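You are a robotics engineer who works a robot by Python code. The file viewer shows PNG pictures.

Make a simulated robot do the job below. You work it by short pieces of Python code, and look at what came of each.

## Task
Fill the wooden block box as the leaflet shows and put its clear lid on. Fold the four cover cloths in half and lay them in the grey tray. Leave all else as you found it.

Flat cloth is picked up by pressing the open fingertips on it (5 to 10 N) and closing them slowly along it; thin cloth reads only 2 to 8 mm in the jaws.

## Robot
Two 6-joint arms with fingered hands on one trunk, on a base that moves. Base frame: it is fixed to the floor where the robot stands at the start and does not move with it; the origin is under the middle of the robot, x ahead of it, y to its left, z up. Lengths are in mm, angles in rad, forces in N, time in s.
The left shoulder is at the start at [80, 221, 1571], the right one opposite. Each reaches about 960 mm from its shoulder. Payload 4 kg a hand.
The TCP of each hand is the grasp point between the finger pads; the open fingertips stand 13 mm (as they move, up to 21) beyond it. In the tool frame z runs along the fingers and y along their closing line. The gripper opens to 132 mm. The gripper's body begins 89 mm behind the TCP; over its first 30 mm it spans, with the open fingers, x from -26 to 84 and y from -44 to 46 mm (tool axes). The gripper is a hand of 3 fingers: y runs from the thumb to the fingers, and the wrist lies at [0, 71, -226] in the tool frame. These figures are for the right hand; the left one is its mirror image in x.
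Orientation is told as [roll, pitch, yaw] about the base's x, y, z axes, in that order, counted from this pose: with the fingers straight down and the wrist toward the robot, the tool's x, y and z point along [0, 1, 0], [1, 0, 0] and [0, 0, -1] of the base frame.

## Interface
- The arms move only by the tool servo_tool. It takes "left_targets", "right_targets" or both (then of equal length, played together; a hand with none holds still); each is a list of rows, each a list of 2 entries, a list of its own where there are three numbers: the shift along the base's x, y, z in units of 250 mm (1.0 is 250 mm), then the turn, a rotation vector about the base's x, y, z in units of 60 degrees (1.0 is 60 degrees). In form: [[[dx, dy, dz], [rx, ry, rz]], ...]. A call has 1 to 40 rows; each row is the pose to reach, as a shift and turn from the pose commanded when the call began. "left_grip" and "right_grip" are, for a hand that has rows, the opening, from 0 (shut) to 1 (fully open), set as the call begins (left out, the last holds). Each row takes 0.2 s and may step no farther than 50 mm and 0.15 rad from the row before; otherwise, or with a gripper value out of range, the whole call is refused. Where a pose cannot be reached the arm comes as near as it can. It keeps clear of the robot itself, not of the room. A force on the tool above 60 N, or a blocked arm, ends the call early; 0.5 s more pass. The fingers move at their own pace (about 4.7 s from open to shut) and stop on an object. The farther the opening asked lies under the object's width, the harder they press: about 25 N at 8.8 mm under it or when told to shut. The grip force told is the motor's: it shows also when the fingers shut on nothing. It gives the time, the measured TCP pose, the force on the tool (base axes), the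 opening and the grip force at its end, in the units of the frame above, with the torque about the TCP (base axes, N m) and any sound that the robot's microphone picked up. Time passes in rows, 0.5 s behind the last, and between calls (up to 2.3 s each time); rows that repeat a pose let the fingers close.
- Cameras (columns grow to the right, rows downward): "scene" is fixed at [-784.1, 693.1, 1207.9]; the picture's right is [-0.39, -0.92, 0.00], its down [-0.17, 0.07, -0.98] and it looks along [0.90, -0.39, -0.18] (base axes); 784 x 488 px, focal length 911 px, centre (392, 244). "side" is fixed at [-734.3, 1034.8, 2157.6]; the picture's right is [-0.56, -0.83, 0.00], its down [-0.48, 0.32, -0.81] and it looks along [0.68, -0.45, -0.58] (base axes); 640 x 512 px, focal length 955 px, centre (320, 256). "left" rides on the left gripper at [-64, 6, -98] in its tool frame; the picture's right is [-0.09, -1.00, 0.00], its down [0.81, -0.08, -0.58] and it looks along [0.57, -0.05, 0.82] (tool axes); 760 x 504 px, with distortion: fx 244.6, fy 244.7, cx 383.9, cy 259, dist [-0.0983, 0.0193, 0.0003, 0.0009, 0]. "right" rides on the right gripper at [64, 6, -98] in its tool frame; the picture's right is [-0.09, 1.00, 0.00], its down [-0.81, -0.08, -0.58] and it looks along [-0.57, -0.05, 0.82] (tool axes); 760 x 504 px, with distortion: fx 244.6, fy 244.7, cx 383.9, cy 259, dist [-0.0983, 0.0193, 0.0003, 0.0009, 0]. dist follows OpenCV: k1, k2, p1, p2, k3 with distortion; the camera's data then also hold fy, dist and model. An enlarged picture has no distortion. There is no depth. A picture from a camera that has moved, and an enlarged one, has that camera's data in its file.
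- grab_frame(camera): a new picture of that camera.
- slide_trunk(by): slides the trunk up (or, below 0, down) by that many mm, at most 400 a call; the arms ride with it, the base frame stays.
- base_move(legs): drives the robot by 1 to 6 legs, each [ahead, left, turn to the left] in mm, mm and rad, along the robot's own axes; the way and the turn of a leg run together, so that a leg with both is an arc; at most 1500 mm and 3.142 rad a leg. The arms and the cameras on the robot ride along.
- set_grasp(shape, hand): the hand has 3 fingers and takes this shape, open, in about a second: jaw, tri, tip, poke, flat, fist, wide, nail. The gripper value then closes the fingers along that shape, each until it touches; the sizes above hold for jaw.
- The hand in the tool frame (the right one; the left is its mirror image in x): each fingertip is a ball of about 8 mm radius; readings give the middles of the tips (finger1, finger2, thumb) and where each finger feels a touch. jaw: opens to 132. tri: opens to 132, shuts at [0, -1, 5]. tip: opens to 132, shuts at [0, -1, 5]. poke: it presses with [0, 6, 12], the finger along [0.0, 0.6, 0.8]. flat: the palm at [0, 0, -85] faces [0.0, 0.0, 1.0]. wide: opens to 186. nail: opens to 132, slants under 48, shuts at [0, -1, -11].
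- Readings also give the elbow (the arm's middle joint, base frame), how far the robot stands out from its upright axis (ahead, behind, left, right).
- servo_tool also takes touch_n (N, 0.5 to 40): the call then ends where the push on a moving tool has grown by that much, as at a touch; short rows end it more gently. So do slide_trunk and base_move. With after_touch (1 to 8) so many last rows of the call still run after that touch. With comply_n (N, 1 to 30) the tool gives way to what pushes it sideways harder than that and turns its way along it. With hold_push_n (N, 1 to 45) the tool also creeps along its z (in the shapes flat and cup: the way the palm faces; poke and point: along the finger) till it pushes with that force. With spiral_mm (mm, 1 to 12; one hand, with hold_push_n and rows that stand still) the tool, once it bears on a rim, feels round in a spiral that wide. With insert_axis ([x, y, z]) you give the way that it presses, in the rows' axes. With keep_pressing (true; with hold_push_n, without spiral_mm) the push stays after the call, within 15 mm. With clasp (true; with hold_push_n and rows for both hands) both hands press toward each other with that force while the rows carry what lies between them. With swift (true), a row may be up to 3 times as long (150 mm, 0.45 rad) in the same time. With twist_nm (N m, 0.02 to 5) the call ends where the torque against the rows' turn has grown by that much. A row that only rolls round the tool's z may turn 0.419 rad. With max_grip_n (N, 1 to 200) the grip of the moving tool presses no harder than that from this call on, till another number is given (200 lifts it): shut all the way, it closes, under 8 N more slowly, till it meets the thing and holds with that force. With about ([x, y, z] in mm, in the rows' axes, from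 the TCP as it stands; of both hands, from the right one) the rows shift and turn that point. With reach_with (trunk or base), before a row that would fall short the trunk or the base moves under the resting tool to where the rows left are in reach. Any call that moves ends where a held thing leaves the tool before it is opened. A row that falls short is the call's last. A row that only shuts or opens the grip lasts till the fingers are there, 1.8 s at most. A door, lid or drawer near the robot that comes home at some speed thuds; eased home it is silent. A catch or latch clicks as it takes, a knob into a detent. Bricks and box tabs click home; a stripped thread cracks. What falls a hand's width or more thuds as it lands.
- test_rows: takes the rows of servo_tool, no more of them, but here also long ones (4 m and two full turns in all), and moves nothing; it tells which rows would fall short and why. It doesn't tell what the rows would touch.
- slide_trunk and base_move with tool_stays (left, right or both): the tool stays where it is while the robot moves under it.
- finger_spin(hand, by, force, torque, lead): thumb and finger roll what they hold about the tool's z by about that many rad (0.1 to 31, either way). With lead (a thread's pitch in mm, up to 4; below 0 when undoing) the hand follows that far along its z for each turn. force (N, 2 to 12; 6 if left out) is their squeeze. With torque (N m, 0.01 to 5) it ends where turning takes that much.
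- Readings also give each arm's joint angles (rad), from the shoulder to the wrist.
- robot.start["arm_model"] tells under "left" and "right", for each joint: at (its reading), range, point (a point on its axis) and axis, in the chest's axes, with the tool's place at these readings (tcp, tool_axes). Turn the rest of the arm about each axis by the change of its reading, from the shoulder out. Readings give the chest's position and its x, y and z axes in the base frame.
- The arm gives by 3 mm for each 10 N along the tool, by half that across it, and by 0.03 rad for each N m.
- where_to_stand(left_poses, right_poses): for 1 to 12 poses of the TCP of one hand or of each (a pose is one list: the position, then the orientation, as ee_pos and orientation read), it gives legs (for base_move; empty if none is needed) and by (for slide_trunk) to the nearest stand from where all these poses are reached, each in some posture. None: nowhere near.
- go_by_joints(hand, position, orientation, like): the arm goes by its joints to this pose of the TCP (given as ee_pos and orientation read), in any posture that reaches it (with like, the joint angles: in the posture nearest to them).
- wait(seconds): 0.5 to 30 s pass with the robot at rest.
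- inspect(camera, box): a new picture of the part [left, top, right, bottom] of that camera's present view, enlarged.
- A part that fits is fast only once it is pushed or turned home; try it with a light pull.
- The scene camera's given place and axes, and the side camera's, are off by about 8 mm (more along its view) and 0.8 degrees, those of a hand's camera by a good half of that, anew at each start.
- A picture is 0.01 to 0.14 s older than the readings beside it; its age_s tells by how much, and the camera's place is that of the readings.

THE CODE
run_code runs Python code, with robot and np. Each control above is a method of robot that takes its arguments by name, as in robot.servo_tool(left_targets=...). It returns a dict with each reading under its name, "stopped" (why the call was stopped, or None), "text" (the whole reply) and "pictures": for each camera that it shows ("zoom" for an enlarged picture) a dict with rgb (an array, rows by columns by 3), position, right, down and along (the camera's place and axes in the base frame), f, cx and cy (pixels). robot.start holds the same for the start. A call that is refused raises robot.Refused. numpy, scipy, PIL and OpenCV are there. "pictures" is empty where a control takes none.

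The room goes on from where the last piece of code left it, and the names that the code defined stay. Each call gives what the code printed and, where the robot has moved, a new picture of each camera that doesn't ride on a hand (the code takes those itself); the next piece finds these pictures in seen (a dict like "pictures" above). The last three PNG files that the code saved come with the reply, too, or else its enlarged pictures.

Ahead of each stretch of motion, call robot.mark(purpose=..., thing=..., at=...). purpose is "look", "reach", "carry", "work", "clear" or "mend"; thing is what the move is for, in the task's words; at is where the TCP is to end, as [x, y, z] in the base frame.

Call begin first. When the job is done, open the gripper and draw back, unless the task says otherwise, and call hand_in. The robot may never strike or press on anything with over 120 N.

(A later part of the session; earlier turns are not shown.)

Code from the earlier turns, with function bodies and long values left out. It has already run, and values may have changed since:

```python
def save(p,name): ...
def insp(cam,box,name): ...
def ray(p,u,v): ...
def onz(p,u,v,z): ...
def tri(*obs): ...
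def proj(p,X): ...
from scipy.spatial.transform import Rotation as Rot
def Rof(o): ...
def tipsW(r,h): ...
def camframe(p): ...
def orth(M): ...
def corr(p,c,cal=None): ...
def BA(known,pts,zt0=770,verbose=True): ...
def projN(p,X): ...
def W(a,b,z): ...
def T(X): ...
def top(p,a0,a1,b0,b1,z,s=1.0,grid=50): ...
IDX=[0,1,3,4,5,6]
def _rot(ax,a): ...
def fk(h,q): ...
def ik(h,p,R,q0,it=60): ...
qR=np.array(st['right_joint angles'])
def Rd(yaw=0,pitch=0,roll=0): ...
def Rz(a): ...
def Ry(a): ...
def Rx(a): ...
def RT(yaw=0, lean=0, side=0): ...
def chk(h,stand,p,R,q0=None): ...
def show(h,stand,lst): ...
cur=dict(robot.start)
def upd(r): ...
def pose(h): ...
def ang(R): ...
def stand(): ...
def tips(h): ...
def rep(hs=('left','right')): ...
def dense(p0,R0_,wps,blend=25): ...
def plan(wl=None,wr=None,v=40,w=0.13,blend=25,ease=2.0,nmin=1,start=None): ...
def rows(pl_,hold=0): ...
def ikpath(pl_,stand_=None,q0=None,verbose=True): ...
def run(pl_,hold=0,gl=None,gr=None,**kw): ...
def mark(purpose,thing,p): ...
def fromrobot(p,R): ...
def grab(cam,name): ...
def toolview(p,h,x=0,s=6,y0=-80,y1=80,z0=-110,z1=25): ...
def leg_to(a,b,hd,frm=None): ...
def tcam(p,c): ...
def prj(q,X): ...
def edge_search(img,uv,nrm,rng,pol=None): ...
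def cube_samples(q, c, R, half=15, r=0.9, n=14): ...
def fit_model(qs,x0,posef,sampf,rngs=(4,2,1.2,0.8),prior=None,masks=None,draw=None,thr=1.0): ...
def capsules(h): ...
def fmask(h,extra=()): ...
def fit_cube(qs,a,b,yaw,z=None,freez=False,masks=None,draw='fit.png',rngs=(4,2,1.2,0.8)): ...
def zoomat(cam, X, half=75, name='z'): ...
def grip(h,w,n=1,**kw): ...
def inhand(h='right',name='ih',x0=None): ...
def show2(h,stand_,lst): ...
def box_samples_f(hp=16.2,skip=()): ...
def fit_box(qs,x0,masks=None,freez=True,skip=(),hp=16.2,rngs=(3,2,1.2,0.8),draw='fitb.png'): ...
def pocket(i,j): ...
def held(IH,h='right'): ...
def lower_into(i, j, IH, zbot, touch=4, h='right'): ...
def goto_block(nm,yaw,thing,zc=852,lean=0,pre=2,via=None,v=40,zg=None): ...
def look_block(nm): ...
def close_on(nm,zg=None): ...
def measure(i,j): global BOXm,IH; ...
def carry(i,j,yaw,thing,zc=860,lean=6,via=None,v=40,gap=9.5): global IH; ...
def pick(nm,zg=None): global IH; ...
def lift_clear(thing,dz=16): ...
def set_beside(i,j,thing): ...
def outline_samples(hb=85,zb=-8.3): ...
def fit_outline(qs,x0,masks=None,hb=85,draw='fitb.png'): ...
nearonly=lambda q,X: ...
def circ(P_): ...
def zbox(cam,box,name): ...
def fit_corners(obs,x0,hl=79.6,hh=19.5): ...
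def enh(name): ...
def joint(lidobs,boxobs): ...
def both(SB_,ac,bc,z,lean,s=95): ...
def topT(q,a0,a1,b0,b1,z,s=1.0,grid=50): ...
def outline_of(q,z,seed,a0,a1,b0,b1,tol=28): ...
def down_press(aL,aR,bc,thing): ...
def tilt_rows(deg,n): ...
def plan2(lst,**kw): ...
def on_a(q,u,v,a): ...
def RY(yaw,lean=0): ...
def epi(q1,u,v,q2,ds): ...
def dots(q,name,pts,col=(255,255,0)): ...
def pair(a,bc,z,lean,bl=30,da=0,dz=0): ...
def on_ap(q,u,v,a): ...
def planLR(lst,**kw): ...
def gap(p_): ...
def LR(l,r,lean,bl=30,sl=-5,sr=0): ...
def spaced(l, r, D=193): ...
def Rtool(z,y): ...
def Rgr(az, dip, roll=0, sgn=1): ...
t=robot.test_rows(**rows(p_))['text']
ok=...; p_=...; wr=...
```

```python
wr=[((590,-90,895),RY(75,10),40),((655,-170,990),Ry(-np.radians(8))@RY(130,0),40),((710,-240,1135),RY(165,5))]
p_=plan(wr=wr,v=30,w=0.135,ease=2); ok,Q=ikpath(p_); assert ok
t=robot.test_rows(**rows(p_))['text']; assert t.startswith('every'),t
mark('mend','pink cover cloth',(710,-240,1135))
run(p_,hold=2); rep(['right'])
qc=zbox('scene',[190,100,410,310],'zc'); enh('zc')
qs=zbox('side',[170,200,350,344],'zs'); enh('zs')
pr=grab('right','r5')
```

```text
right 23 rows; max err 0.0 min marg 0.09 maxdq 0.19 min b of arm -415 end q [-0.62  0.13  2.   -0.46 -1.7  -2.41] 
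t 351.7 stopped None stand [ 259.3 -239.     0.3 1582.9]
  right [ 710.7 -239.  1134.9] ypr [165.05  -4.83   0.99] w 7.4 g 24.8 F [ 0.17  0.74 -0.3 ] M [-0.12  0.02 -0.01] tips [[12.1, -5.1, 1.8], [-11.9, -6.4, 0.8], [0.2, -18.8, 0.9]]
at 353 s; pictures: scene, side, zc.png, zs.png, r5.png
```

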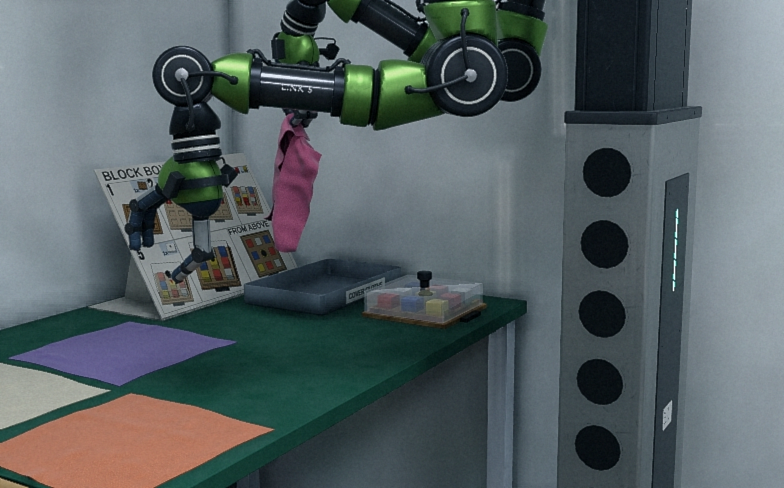

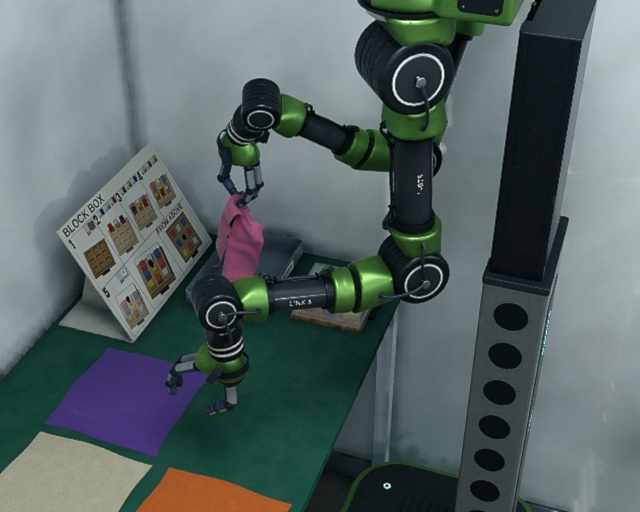

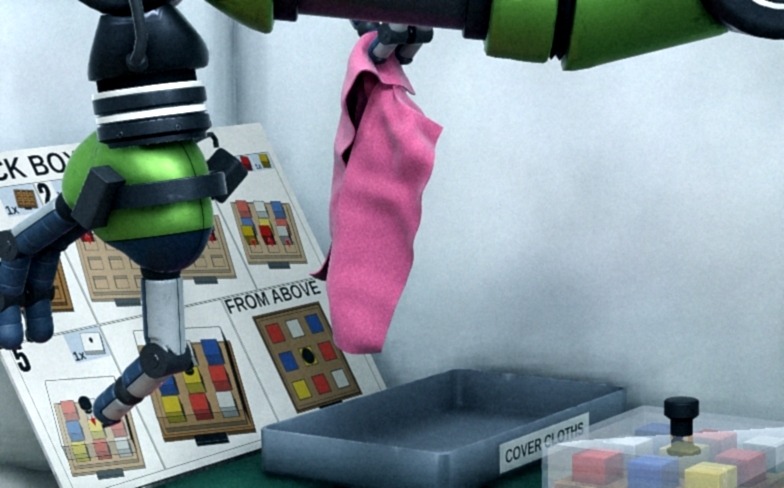

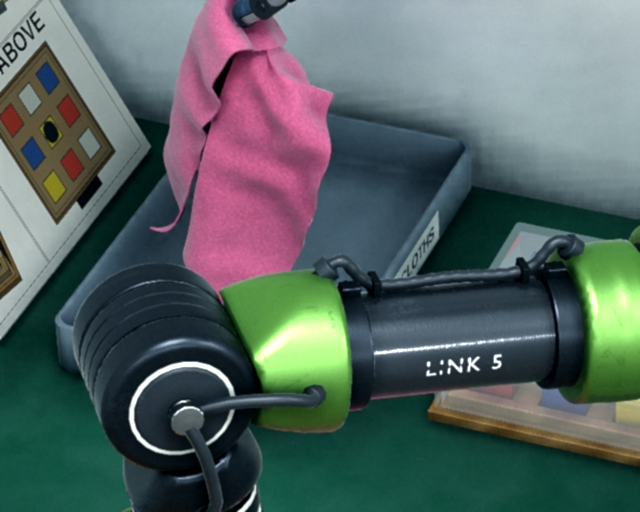

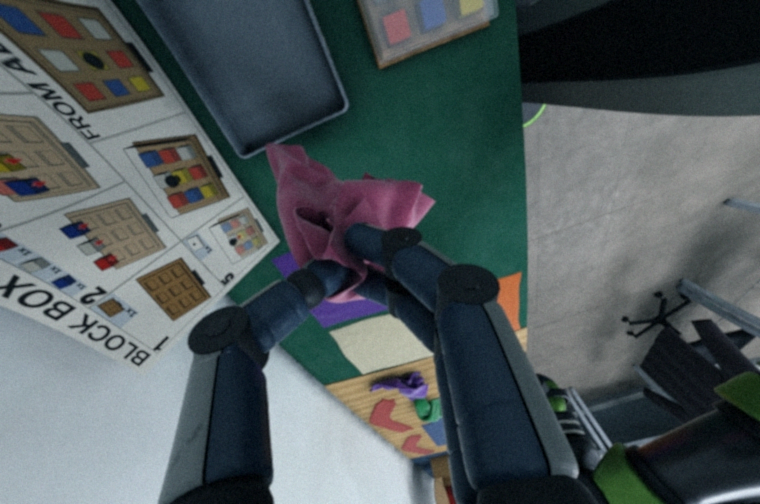

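```python
def epim(q1,uv,q2,poly):
    # point seen at uv in q1 that lies on the polyline poly in q2
    best=None
    for (u0,v0),(u1,v1) in zip(poly[:-1],poly[1:]):
        for s in np.linspace(0,1,41):
            X,e=tri((q1,*uv),(q2,u0+(u1-u0)*s,v0+(v1-v0)*s))
            if best is None or e[0]<best[1]: best=(X,e[0])
    return best[0].round(1),best[1]
print('step',tri((qc,442,128),(qs,331,93)))
print('D',tri((qc,312,276),(qs,150,228)))
edge_c=[(442,128),(434,160),(422,195),(420,225),(412,262),(398,300),(382,352)]
for uv in [(330,155),(320,200),(307,240),(292,270)]: print('free',epim(qs,uv,qc,edge_c))
val_c=[(347,170),(335,230),(326,280),(332,330),(345,353)]
for uv in [(197,180),(184,255),(215,290)]: print('valley',epim(qs,uv,qc,val_c))
```

```text
step (array([ 674.97, -244.43, 1079.99]), [0.1, 0.1])
D (array([ 791.97, -232.56,  963.6 ]), [1.1, 1.1])
free (array([ 665.5, -218. , 1055.6]), 0.1)
free (array([ 669. , -208.8, 1029.1]), 0.0)
free (array([ 681.3, -215.5,  992.8]), 0.1)
free (array([ 692.8, -217. ,  966.9]), 0.0)
valley (array([ 752.4, -218.9, 1016.8]), 0.0)
valley (array([ 762. , -213.9,  962.9]), 0.0)
valley (array([ 715.9, -159.3,  986.7]), 0.1)
at 353 s; pictures: none, as the robot has not moved
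```

```python
Rg=Rgr(-12,10)
wl=[((620,20,975),Rot.from_rotvec(0.5*Rot.from_matrix(Rg@pose('left')[1].T).as_rotvec()).as_matrix()@pose('left')[1],60),((595,-160,955),Rg,40),((635,-197,946),Rg)]
p_=plan(wl=wl,v=34,w=0.135,ease=2); ok,Q=ikpath(p_); assert ok
t=robot.test_rows(**rows(p_))['text']; assert t.startswith('every'),t
mark('mend','pink cover cloth',(635,-197,946))
run(p_); rep(['left'])
qc=zbox('scene',[230,150,390,290],'zc'); enh('zc')
qs=zbox('side',[190,220,330,332],'zs'); enh('zs')
ql=zbox('left',[200,20,570,330],'zl'); enh('zl')
```

```text
left 16 rows; max err 0.0 min marg 0.18 maxdq 0.54 min b of arm -137 end q [-0.61 -0.45  1.34  2.59 -0.61 -1.03] 
Traceback (most recent call last):
  File "code168", line 4, in <module>
    t=robot.test_rows(**rows(p_))['text']; assert t.startswith('every'),t
                                                  ~~~~~~~~~~~~^^^^^^^^^
AssertionError: left hand would fall short: row 8, 9, 10, 11, 12, 13, 14, 15, 16 (row 8: the arm would meet the robot's body; short by 23.0 mm and 0.105 rad; another posture of the arm reaches the last pose; with reach_with the robot looks for a place from which the rows are in reach)
left fingertips at the last pose, as now bent (base frame): [[621.0, 249.0, 957.0], [617.0, 248.0, 933.0], [648.0, 182.0, 945.0]]
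at 353 s; pictures: scene, side
```

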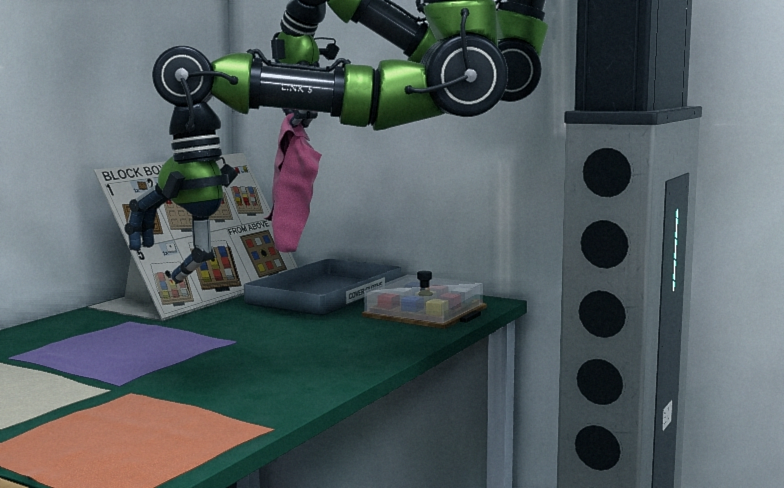

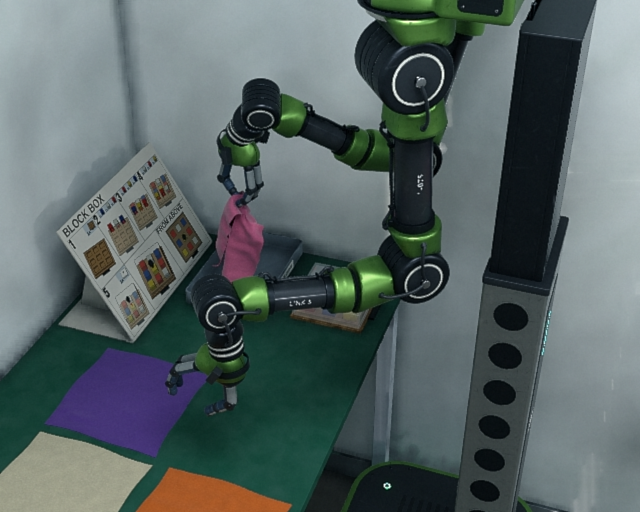

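```python
def slerp(Ra,Rb,s): return Rot.from_rotvec(s*Rot.from_matrix(Rb@Ra.T).as_rotvec()).as_matrix()@Ra
Rg=Rgr(-28,15)
wl=[((660,20,970),slerp(pose('left')[1],Rg,0.55),60),((660,-125,958),Rg,40),((700,-160,948),Rg)]
wr=[((765,-232,1135),Ry(-np.radians(4))@RY(145,3))]
p_=plan(wl=wl,wr=wr,v=34,w=0.135,ease=2); ok,Q=ikpath(p_)
t=robot.test_rows(**rows(p_))['text']; print(t)
```

```text
left 15 rows; max err 0.0 min marg 0.12 maxdq 0.17 min b of arm -68 end q [ 0.11 -0.29  1.33  1.52 -1.25 -0.33] 
right 15 rows; max err 0.0 min marg 0.28 maxdq 0.02 min b of arm -408 end q [-0.62  0.24  1.83 -0.65 -1.73 -2.11] 
every row is in reach
left fingertips at the last pose, as now bent (base frame): [[663.0, 318.0, 958.0], [656.0, 318.0, 935.0], [669.0, 246.0, 947.0]]
right fingertips at the last pose, as now bent (base frame): [[760.0, 250.0, 1132.0], [761.0, 274.0, 1134.0], [773.0, 263.0, 1134.0]]
at 353 s; pictures: scene, side
```

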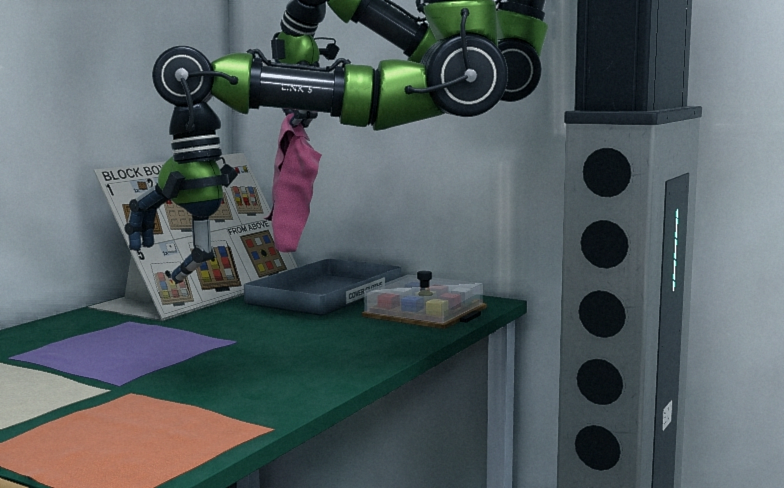

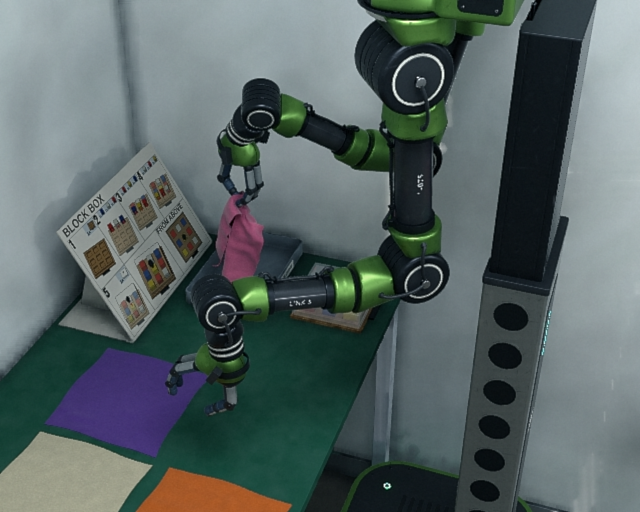

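```python
mark('mend','pink cover cloth',(700,-160,948))
run(p_); rep()
qc=zbox('scene',[190,150,370,290],'zc'); enh('zc')
qs=zbox('side',[170,220,310,332],'zs'); enh('zs')
ql=zbox('left',[200,20,570,330],'zl'); enh('zl')
```

```text
t 356.1 stopped None stand [ 259.4 -238.9    0.3 1582.9]
  left [ 699.2 -160.3  948.3] ypr [ 26.78  58.66 -59.29] w 55.1 g 0.1 F [-1.46 -3.02 -1.7 ] M [-0.17 -0.25  0.55] tips [[-11.4, 35.0, 5.7], [12.5, 35.5, 5.0], [-0.4, -36.9, 3.5]]
  right [ 764.7 -232.1 1134.8] ypr [145.39   1.27   2.05] w 7.3 g 24.9 F [-0.33  0.74 -0.6 ] M [-0.14 -0.06 -0.02] tips [[12.8, -5.9, 1.5], [-11.9, -6.4, 0.8], [0.2, -18.8, 0.9]]
at 356 s; pictures: scene, side, zc.png, zs.png, zl.png
```

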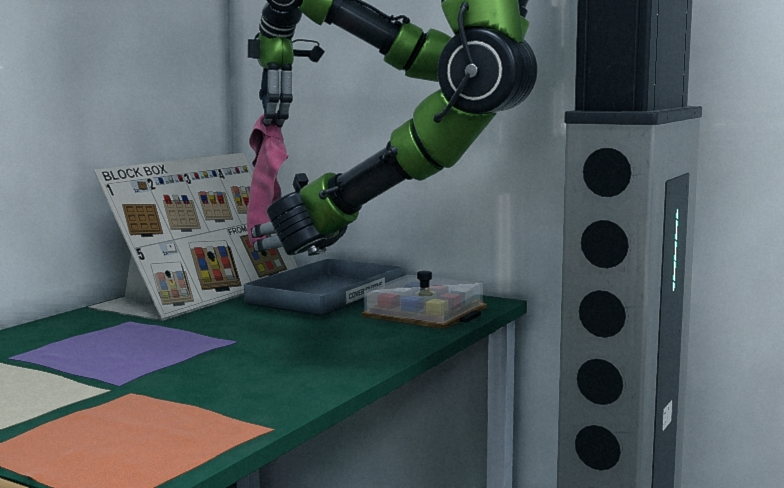

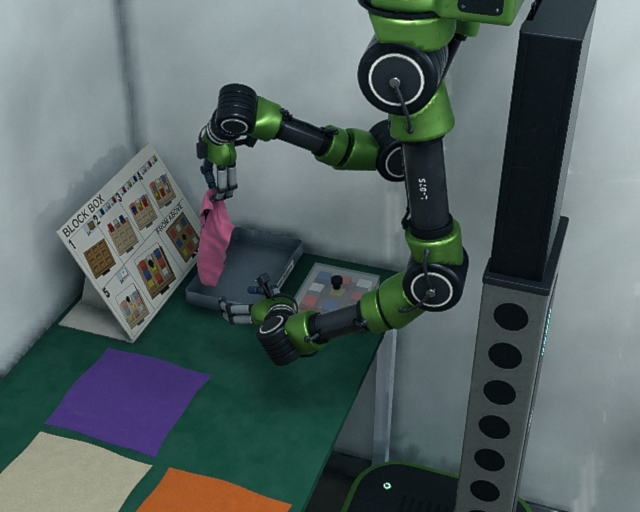

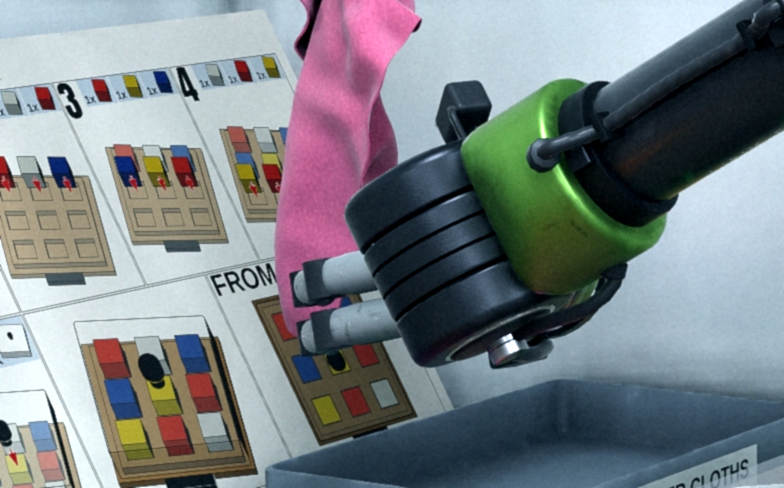

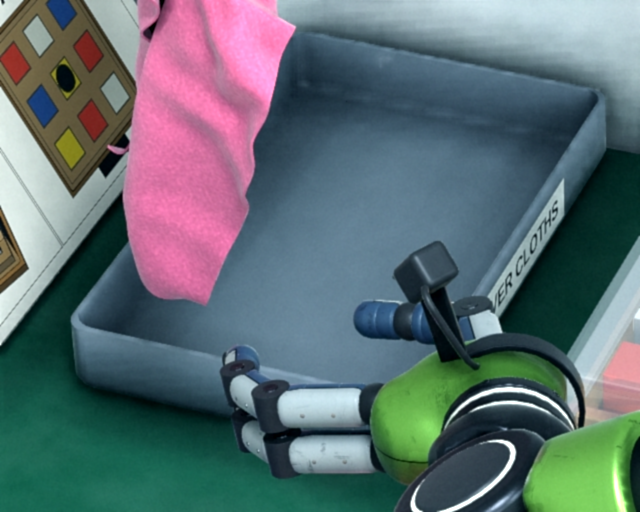

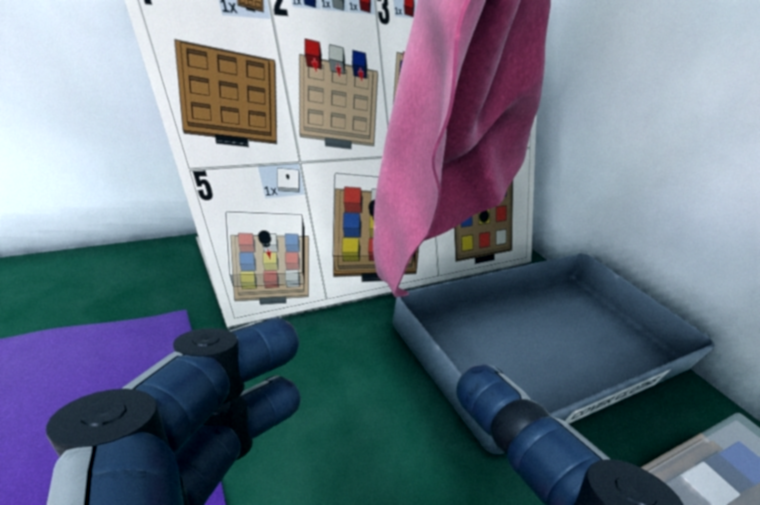

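```python
qs=zbox('side',[185,240,255,296],'zs'); enh('zs')
ql=zbox('left',[330,100,470,220],'zl'); enh('zl')
```

```text
at 356 s; pictures: zs.png, zl.png
```

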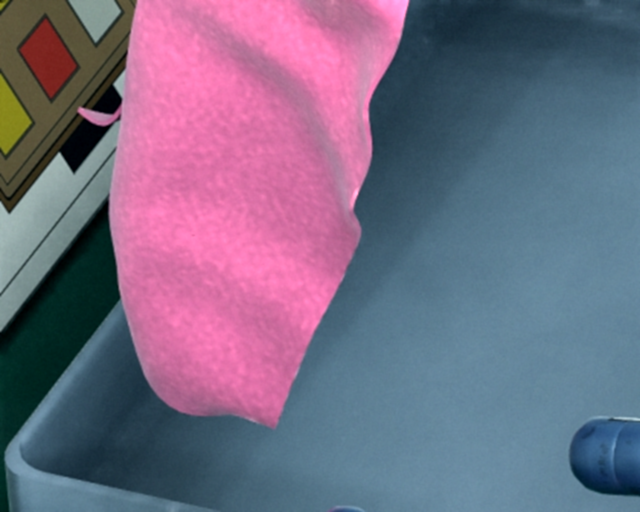

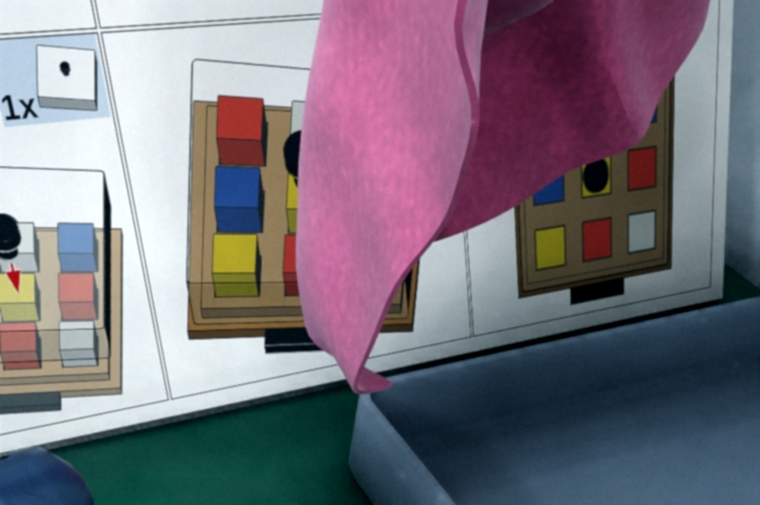

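```python
print(tri((qs,276,427),(ql,390,383)),tri((qs,276,427),(ql,358,388)))
edge_l=[(463,0),(466,60),(475,120),(460,190),(430,245),(390,300),(365,360),(358,388)]
for uv in [(360,232),(335,295),(305,355),(290,392)]: print('free',epim(qs,uv,ql,edge_l))
bot_l=[(358,388),(330,355),(310,335),(298,290),(297,200),(305,100)]
for uv in [(230,414),(185,413),(150,385),(125,310)]: print('bottom',epim(qs,uv,ql,bot_l))
```

```text
(array([ 787.97, -228.35,  909.1 ]), [2.5, 2.5]) (array([ 781.78, -216.48,  916.73]), [0.6, 0.6])
free (array([ 753.2, -211. ,  983.7]), 0.0)
free (array([ 762.8, -214.7,  960.6]), 0.0)
free (array([ 770.8, -212.8,  942.6]), 0.0)
free (array([ 775.9, -213.7,  929.8]), 0.0)
bottom (array([ 794.6, -218.2,  915.3]), 0.0)
bottom (array([ 809.8, -224.2,  907.4]), 0.0)
bottom (array([ 816.1, -219.5,  917.6]), 0.0)
bottom (array([ 820.4, -218.5,  939.4]), 0.0)
at 356 s; pictures: none, as the robot has not moved
```

```python
Rg=Rgr(-22,20); G=np.array([786,-217,932.])
mark('mend','pink cover cloth',G)
p_=plan(wl=[(G-Rg[:,2]*45,Rg,15),(G,Rg)],v=16,w=0.1,ease=2); ok,Q=ikpath(p_); assert ok
run(p_,gl=40); rep(['left']); print(tips('left').round())
qs=zbox('side',[175,235,265,307],'zs'); enh('zs')
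ql=zbox('left',[280,130,500,330],'zl'); enh('zl')
```

```text
left 9 rows; max err 0.0 min marg 0.79 maxdq 0.08 min b of arm -133 end q [-0.2  -0.1   1.17  1.64 -0.88 -0.2 ] 
t 358.6 stopped None stand [ 259.3 -239.     0.3 1582.9]
  left [ 786.6 -217.3  931.6] ypr [ 39.46  60.36 -46.74] w 38.9 g 0.0 F [-1.46 -3.02 -1.3 ] M [-0.08 -0.21  0.56] tips [[-12.5, 27.8, 5.2], [11.9, 28.9, 6.2], [0.3, -28.7, 3.9]]
[[ 806. -195.  942.]
 [ 799. -191.  918.]
 [ 779. -245.  930.]]
at 359 s; pictures: scene, side, zs.png, zl.png
```

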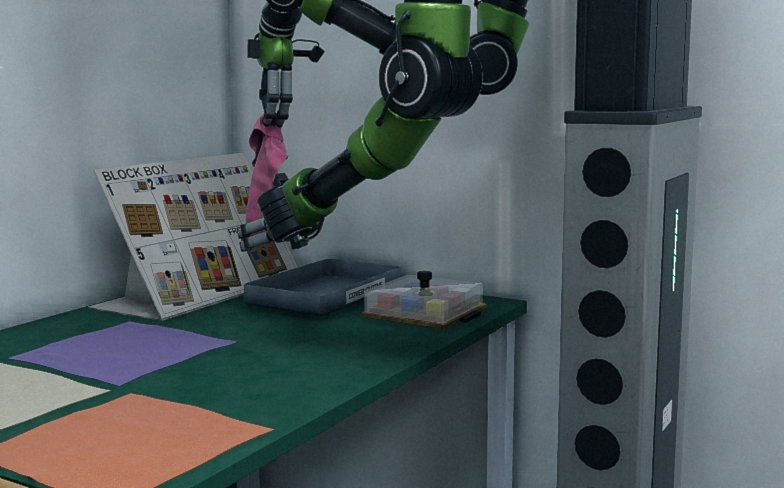

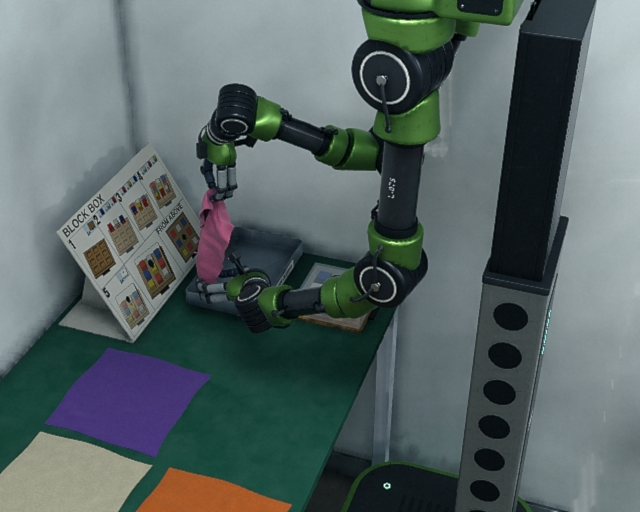

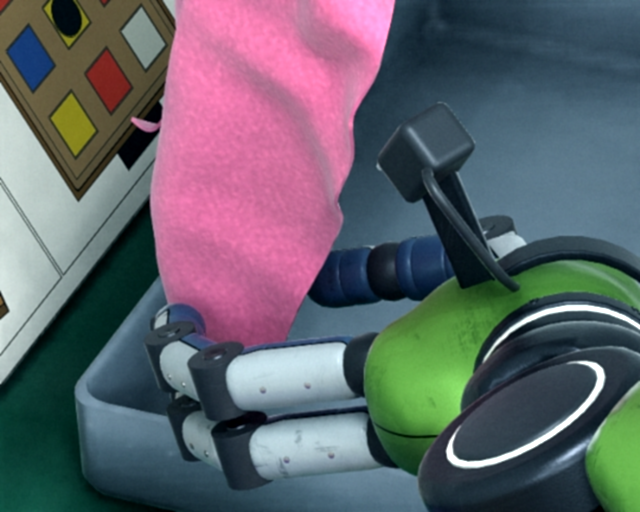

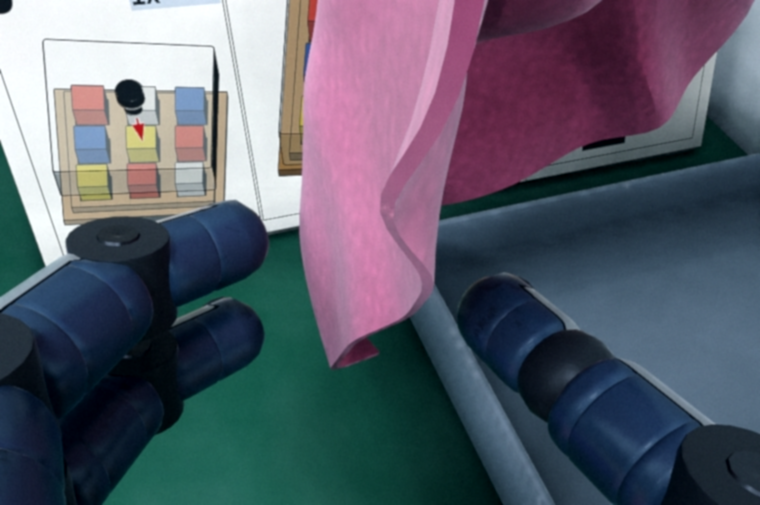

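```python
grip('left',0,n=2,max_grip_n=20); rep()
qs=zbox('side',[175,235,265,307],'zs'); enh('zs')
ql=zbox('left',[280,130,500,330],'zl'); enh('zl')
```

```text
t 360.9 stopped None stand [ 259.4 -238.9    0.3 1582.9]
  left [ 786.6 -217.3  931.5] ypr [ 39.46  60.36 -46.74] w 0.0 g 19.8 F [-1.54 -2.96 -1.2 ] M [-0.07 -0.2   0.54] tips [[-12.0, 2.1, 4.8], [11.9, 2.8, 6.5], [-0.3, -6.5, 5.5]]
  right [ 764.9 -232.2 1134.7] ypr [145.39   1.27   2.05] w 7.3 g 25.1 F [-0.45  0.57 -0.7 ] M [-0.12 -0.06 -0.01] tips [[12.8, -5.9, 1.5], [-11.9, -6.4, 0.8], [0.2, -18.8, 0.9]]
at 362 s; pictures: scene, side, zs.png, zl.png
```

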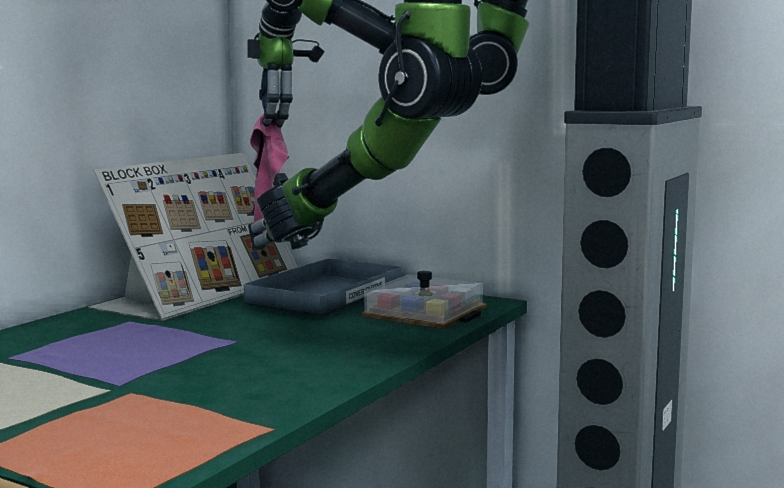

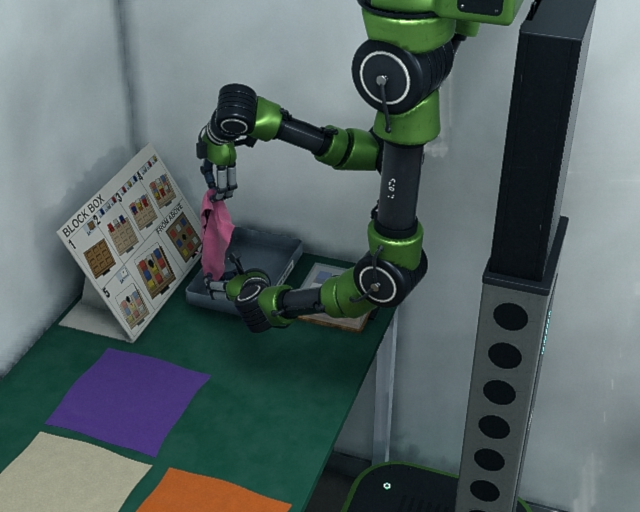

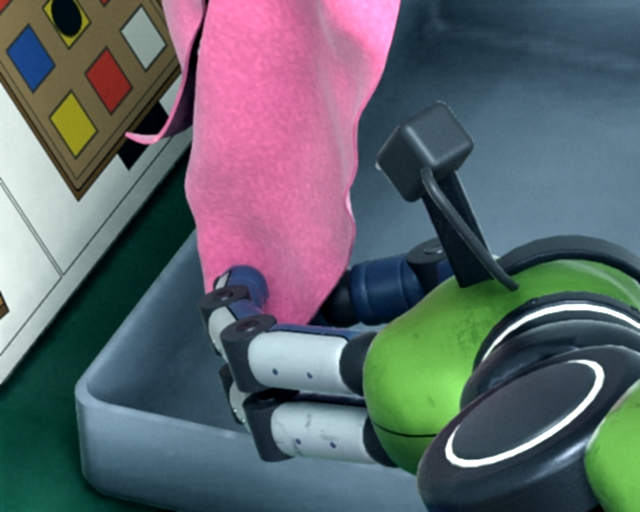

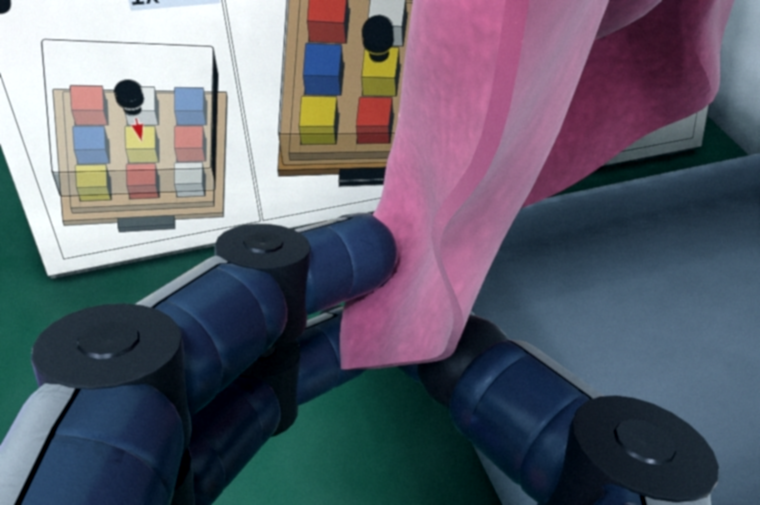

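```python
R1=RT(0,62)
wl=[((745,-110,1000),slerp(pose('left')[1],R1,0.45),50),((700,-45,1160),R1)]
wr=[((770,-238,1140),pose('right')[1],10),((760,-235,1140),pose('right')[1])]
p_=plan(wl=wl,wr=wr,v=28,w=0.12,ease=2); ok,Q=ikpath(p_); gap(p_); assert ok
t=robot.test_rows(**rows(p_))['text']; assert t.startswith('every'),t
mark('mend','pink cover cloth',(700,-45,1160))
run(p_); rep()
qc=zbox('scene',[130,60,380,260],'zc0'); enh('zc0')
grip('right',50,n=1); rep()
upd(robot.wait(seconds=1.0))
qc=zbox('scene',[110,80,370,360],'zc'); enh('zc')
qs=zbox('side',[130,190,330,410],'zs'); enh('zs')
```

```text
left 15 rows; max err 0.0 min marg 0.14 maxdq 0.18 min b of arm -128 end q [-0.14 -0.46  2.43 -0.05 -1.59  0.13] 
right 15 rows; max err 0.0 min marg 0.26 maxdq 0.01 min b of arm -387 end q [-0.62  0.23  1.86 -0.64 -1.74 -2.13] 
gap [202. 196. 189. 186. 185. 184. 182. 180. 176. 175. 177. 182. 190. 197. 200.]
t 366.9 stopped None stand [ 259.4 -238.9    0.3 1582.9]
  left [ 700.9  -44.2 1160.1] ypr [ 0.19 62.28  0.27] w 0.0 g 20.3 F [-0.52 -4.45 -1.3 ] M [ 0.18 -0.17  0.49] tips [[-12.0, 2.1, 4.8], [11.9, 2.8, 6.5], [0.7, -6.8, 3.8]]
  right [ 760.1 -234.9 1140.2] ypr [145.39   1.27   2.05] w 7.3 g 25.0 F [ 0.01  2.22 -0.3 ] M [-0.16  0.07 -0.02] tips [[12.6, -4.2, 2.3], [-11.9, -6.4, 0.8], [0.2, -18.8, 0.9]]
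t 368.0 stopped None stand [ 259.4 -238.9    0.3 1582.9]
  left [ 700.6  -44.2 1160. ] ypr [ 0.19 62.28  0.27] w 0.0 g 20.0 F [-0.95 -3.51 -1.2 ] M [ 0.21 -0.18  0.5 ] tips [[-12.0, 2.1, 4.8], [11.9, 2.8, 6.5], [0.7, -6.8, 3.8]]
  right [ 759.7 -235.2 1140.2] ypr [145.39   1.37   1.98] w 50.9 g 0.0 F [ 0.35  0.99 -0.7 ] M [-0.14  0.04 -0.02] tips [[11.4, 31.8, 5.3], [-11.7, 33.6, 4.9], [0.2, -33.8, 3.9]]
at 370 s; pictures: scene, side, zc0.png, zc.png, zs.png
```

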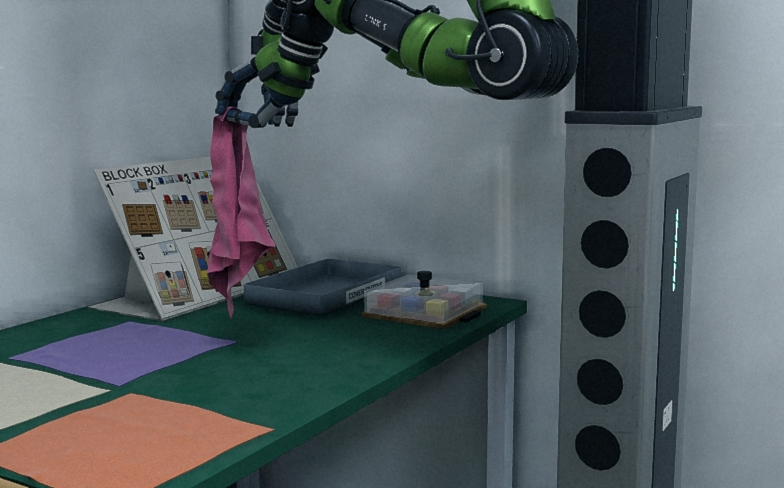

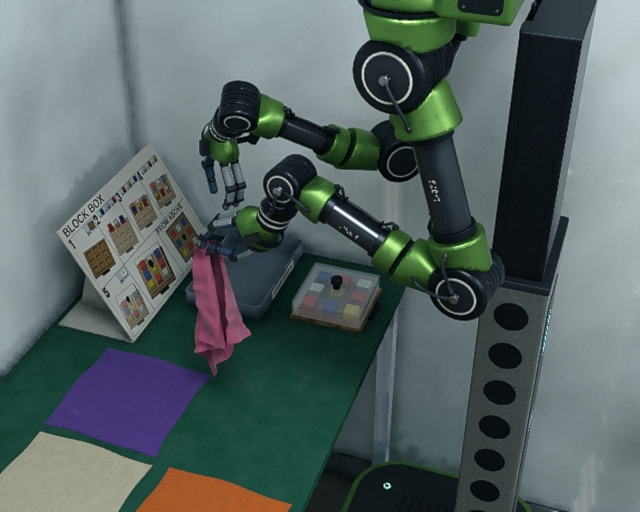

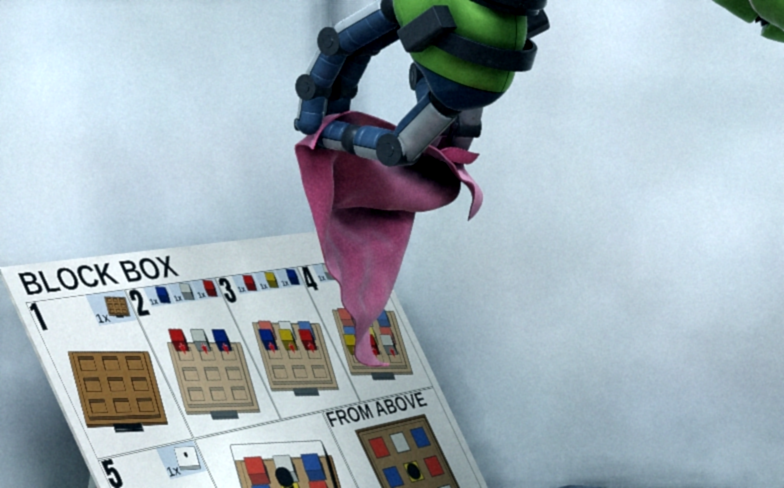

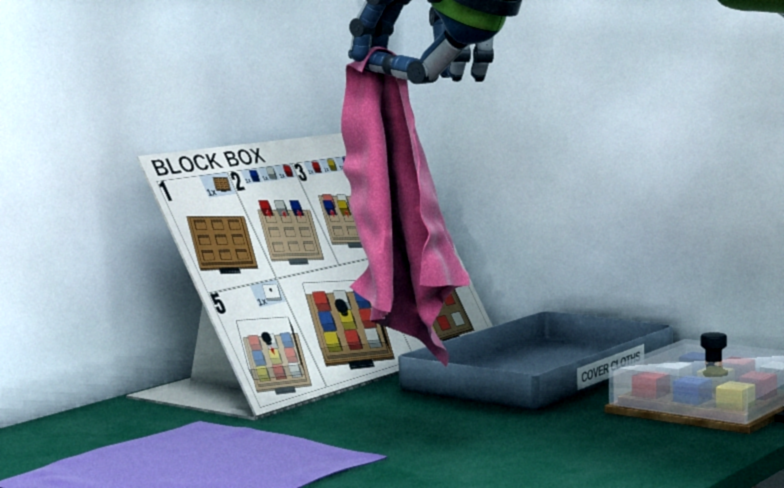

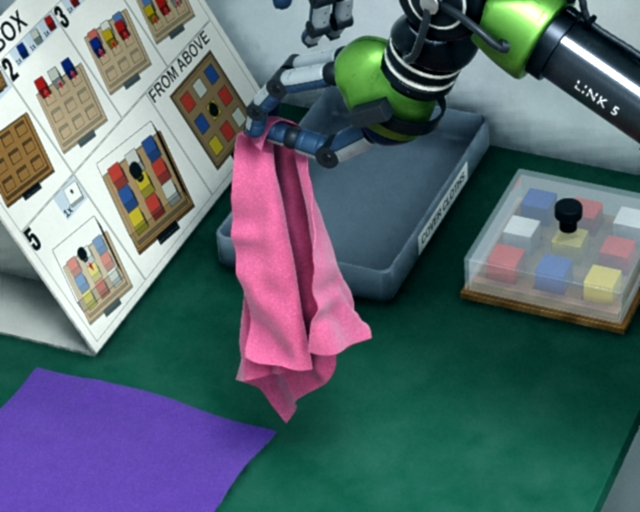

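```python
qc=zbox('scene',[195,170,305,300],'zc'); enh('zc')
qs=zbox('side',[180,275,275,370],'zs'); enh('zs')
pl_=grab('left','l5'); pr=grab('right','r5')
```

```text
at 373 s; pictures: zs.png, l5.png, r5.png
```

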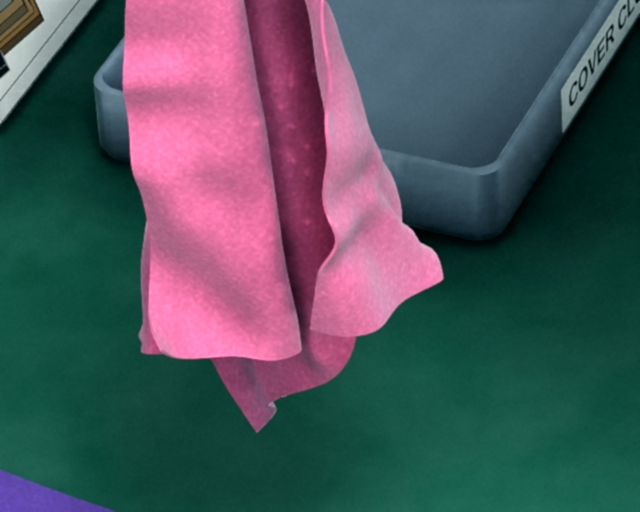

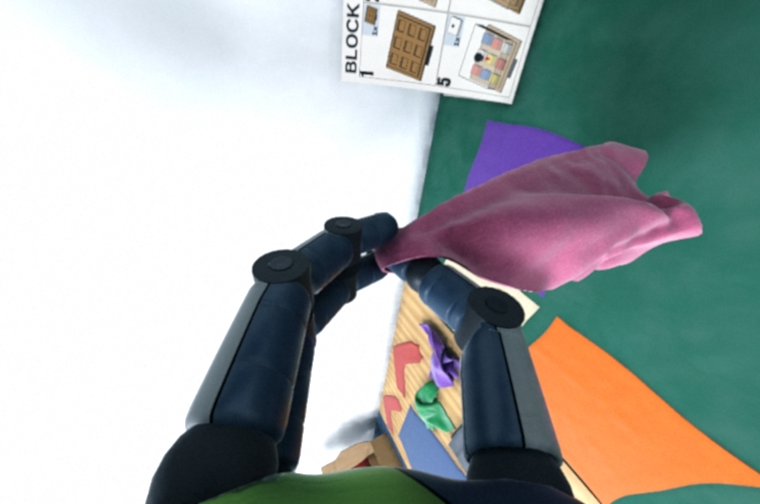

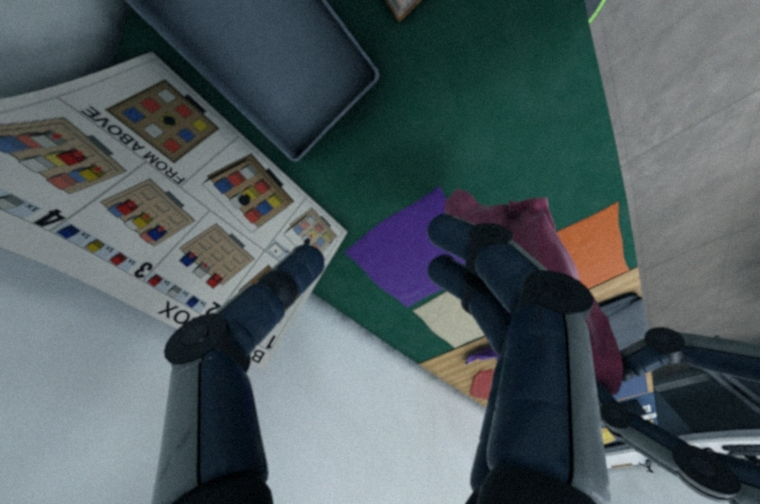

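```python
qc=zbox('scene',[185,195,315,300],'zc'); enh('zc')
qs=zbox('side',[205,295,265,355],'zs'); enh('zs')
```

```text
at 376 s; pictures: zc.png, zs.png
```

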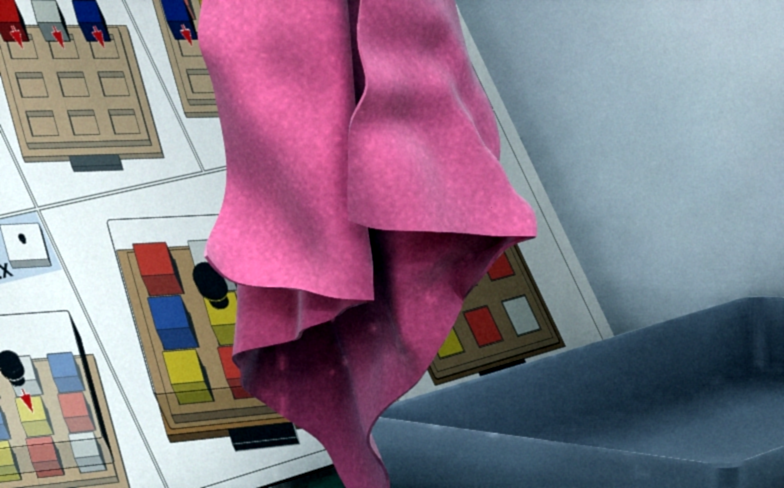

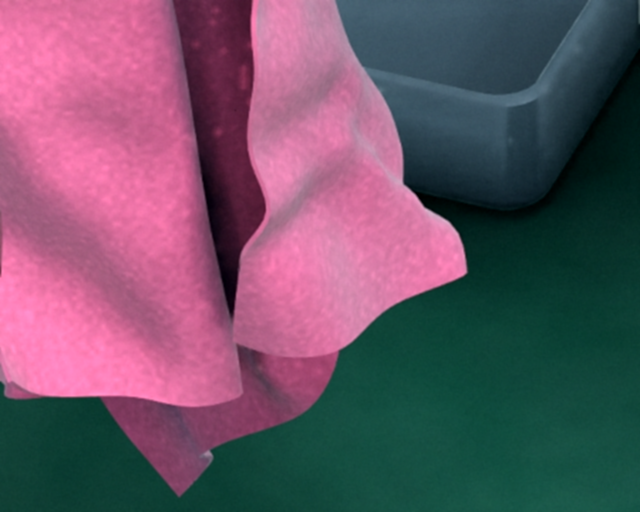

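```python
print('A',tri((qc,350,221),(qs,234,342)))
print('D',tri((qc,373,299),(qs,241,395)))
print('tip',tri((qc,536,237),(qs,466,272)))
e_c=[(362,20),(365,95),(350,125),(348,170),(350,221)]
for uv in [(250,140),(265,212),(242,255)]: print('free',epim(qs,uv,qc,e_c))
b_c=[(350,221),(375,229),(450,233),(536,237)]
for uv in [(290,356),(340,350),(390,307)]: print('bot',epim(qs,uv,qc,b_c))
d_c=[(373,299),(340,297),(300,290),(240,284),(208,258)]
for uv in [(190,406),(130,397),(40,396)]: print('Dbot',epim(qs,uv,qc,d_c))
```

```text
A (array([666.98, -20.57, 966.15]), [0.3, 0.3])
D (array([673.2 , -36.33, 936.63]), [0.7, 0.7])
tip (array([632.63, -73.53, 955.33]), [0.5, 0.5])
free (array([ 658.7,  -20. , 1027.9]), 0.0)
free (array([ 652.8,  -13.1, 1014.1]), 0.0)
free (array([659.5, -13.5, 999.5]), 0.0)
bot (array([654. , -23.3, 963.8]), 0.1)
bot (array([644.6, -29.9, 963. ]), 0.0)
bot (array([642.2, -52.4, 958.8]), 0.1)
Dbot (array([681.5, -25.2, 939.4]), 0.0)
Dbot (array([695.2, -22.3, 940.5]), 0.1)
Dbot (array([711. ,  -8. , 947.6]), 0.0)
at 376 s; pictures: none, as the robot has not moved
```

```python
for Rl,pl0 in [(Ry(-np.radians(15))@RY(120,0),(690,-20,1170)),(Ry(-np.radians(25))@RY(120,0),(690,-20,1170)),(Ry(-np.radians(25))@RY(110,0),(720,-20,1170)),(Ry(-np.radians(15))@RY(135,0),(700,-20,1170))]:
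    p_=plan(wl=[(pl0,Rl)],v=28,w=0.135,ease=2); ok,Q=ikpath(p_)
for az in (20,45,70,90):
    R=Rgr(az,20,0,-1); q,e,m,ps=chk('right',stand(),(680,-40,965),R,qR); print(az,'e %.0f m %.2f'%(e,m),q[IDX].round(2),ps[3].round(),ps[-1].round())
print(cur['right_joint angles'])
```

```text
left 19 rows; max err 0.0 min marg 0.12 maxdq 0.12 min b of arm -57 end q [ 0.22 -0.19  2.39  0.72 -1.66  2.06] 
left 18 rows; max err 0.0 min marg 0.12 maxdq 0.12 min b of arm -50 end q [ 0.25 -0.32  2.43  0.77 -1.47  1.88] 
left 17 rows; max err 0.0 min marg 0.14 maxdq 0.11 min b of arm -48 end q [ 0.23 -0.2   2.35  0.79 -1.6   1.78] 
left 20 rows; max err 0.0 min marg 0.13 maxdq 0.13 min b of arm -60 end q [ 0.18 -0.21  2.4   0.6  -1.49  2.27] 
20 e 4 m 0.00 [-1.04 -0.04  1.22  2.86 -0.13 -1.08] [ 397. -365. 1130.] [ 537. -119. 1024.]
45 e 0 m 1.11 [-0.74 -0.04  1.22  1.6  -0.74 -0.06] [ 422. -386. 1130.] [ 584. -172. 1024.]
70 e 0 m 0.68 [-0.53  0.14  1.01  1.39 -1.33 -0.15] [ 491. -371. 1138.] [ 649. -201. 1024.]
90 e 0 m 0.37 [-0.46  0.43  0.56  1.21 -1.64 -0.39] [ 576. -340. 1168.] [ 706. -202. 1024.]
[-0.618, 0.234, 0.0, 1.866, -0.646, -1.742, -2.135]
at 376 s; pictures: none, as the robot has not moved
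```

```python
Rl=Ry(-np.radians(15))@RY(120,0)
Rr=Rgr(55,20,0,-1)
wr=[((720,-250,1090),Ry(-np.radians(25))@RY(85,10),40),((660,-230,1040),RY(25,50),40),((610,-180,1000),Rr)]
p_=plan(wl=[((690,-20,1170),Rl)],wr=wr,v=28,w=0.138,ease=2); ok,Q=ikpath(p_); gap(p_); assert ok
t=robot.test_rows(**rows(p_))['text']; assert t.startswith('every'),t
mark('mend','pink cover cloth',(610,-180,1000))
run(p_,gr=40); rep()
qc=zbox('scene',[110,80,370,360],'zc'); enh('zc')
qs=zbox('side',[130,190,330,410],'zs'); enh('zs')
pr=grab('right','r5')
```

```text
left 29 rows; max err 0.0 min marg 0.12 maxdq 0.08 min b of arm -57 end q [ 0.22 -0.19  2.39  0.72 -1.66  2.06] 
right 29 rows; max err 0.0 min marg 0.04 maxdq 0.17 min b of arm -507 end q [-0.3  -0.37  1.62  1.37 -1.31 -0.03] 
gap [201. 203. 205. 208. 211. 214. 217. 219. 222. 224. 226. 227. 229. 231. 232. 234. 235. 236. 237. 238. 239. 240. 240. 241. 242. 244. 245. 246. 247.]
Traceback (most recent call last):
  File "code180", line 5, in <module>
    t=robot.test_rows(**rows(p_))['text']; assert t.startswith('every'),t
                                                  ~~~~~~~~~~~~^^^^^^^^^
AssertionError: right hand would fall short: row 29 (row 29: joint 4 at its end (1 is at the shoulder); short by 1.0 mm and 1.03 rad; another posture of the arm reaches the last pose; with reach_with the robot looks for a place from which the rows are in reach)
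left fingertips at the last pose, as now bent (base frame): [[573.0, 402.0, 1168.0], [563.0, 381.0, 1161.0], [576.0, 387.0, 1167.0]]
right fingertips at the last pose, as now bent (base frame): [[632.0, 223.0, 1009.0], [632.0, 215.0, 987.0], [565.0, 217.0, 999.0]]
at 377 s; pictures: scene, side
```

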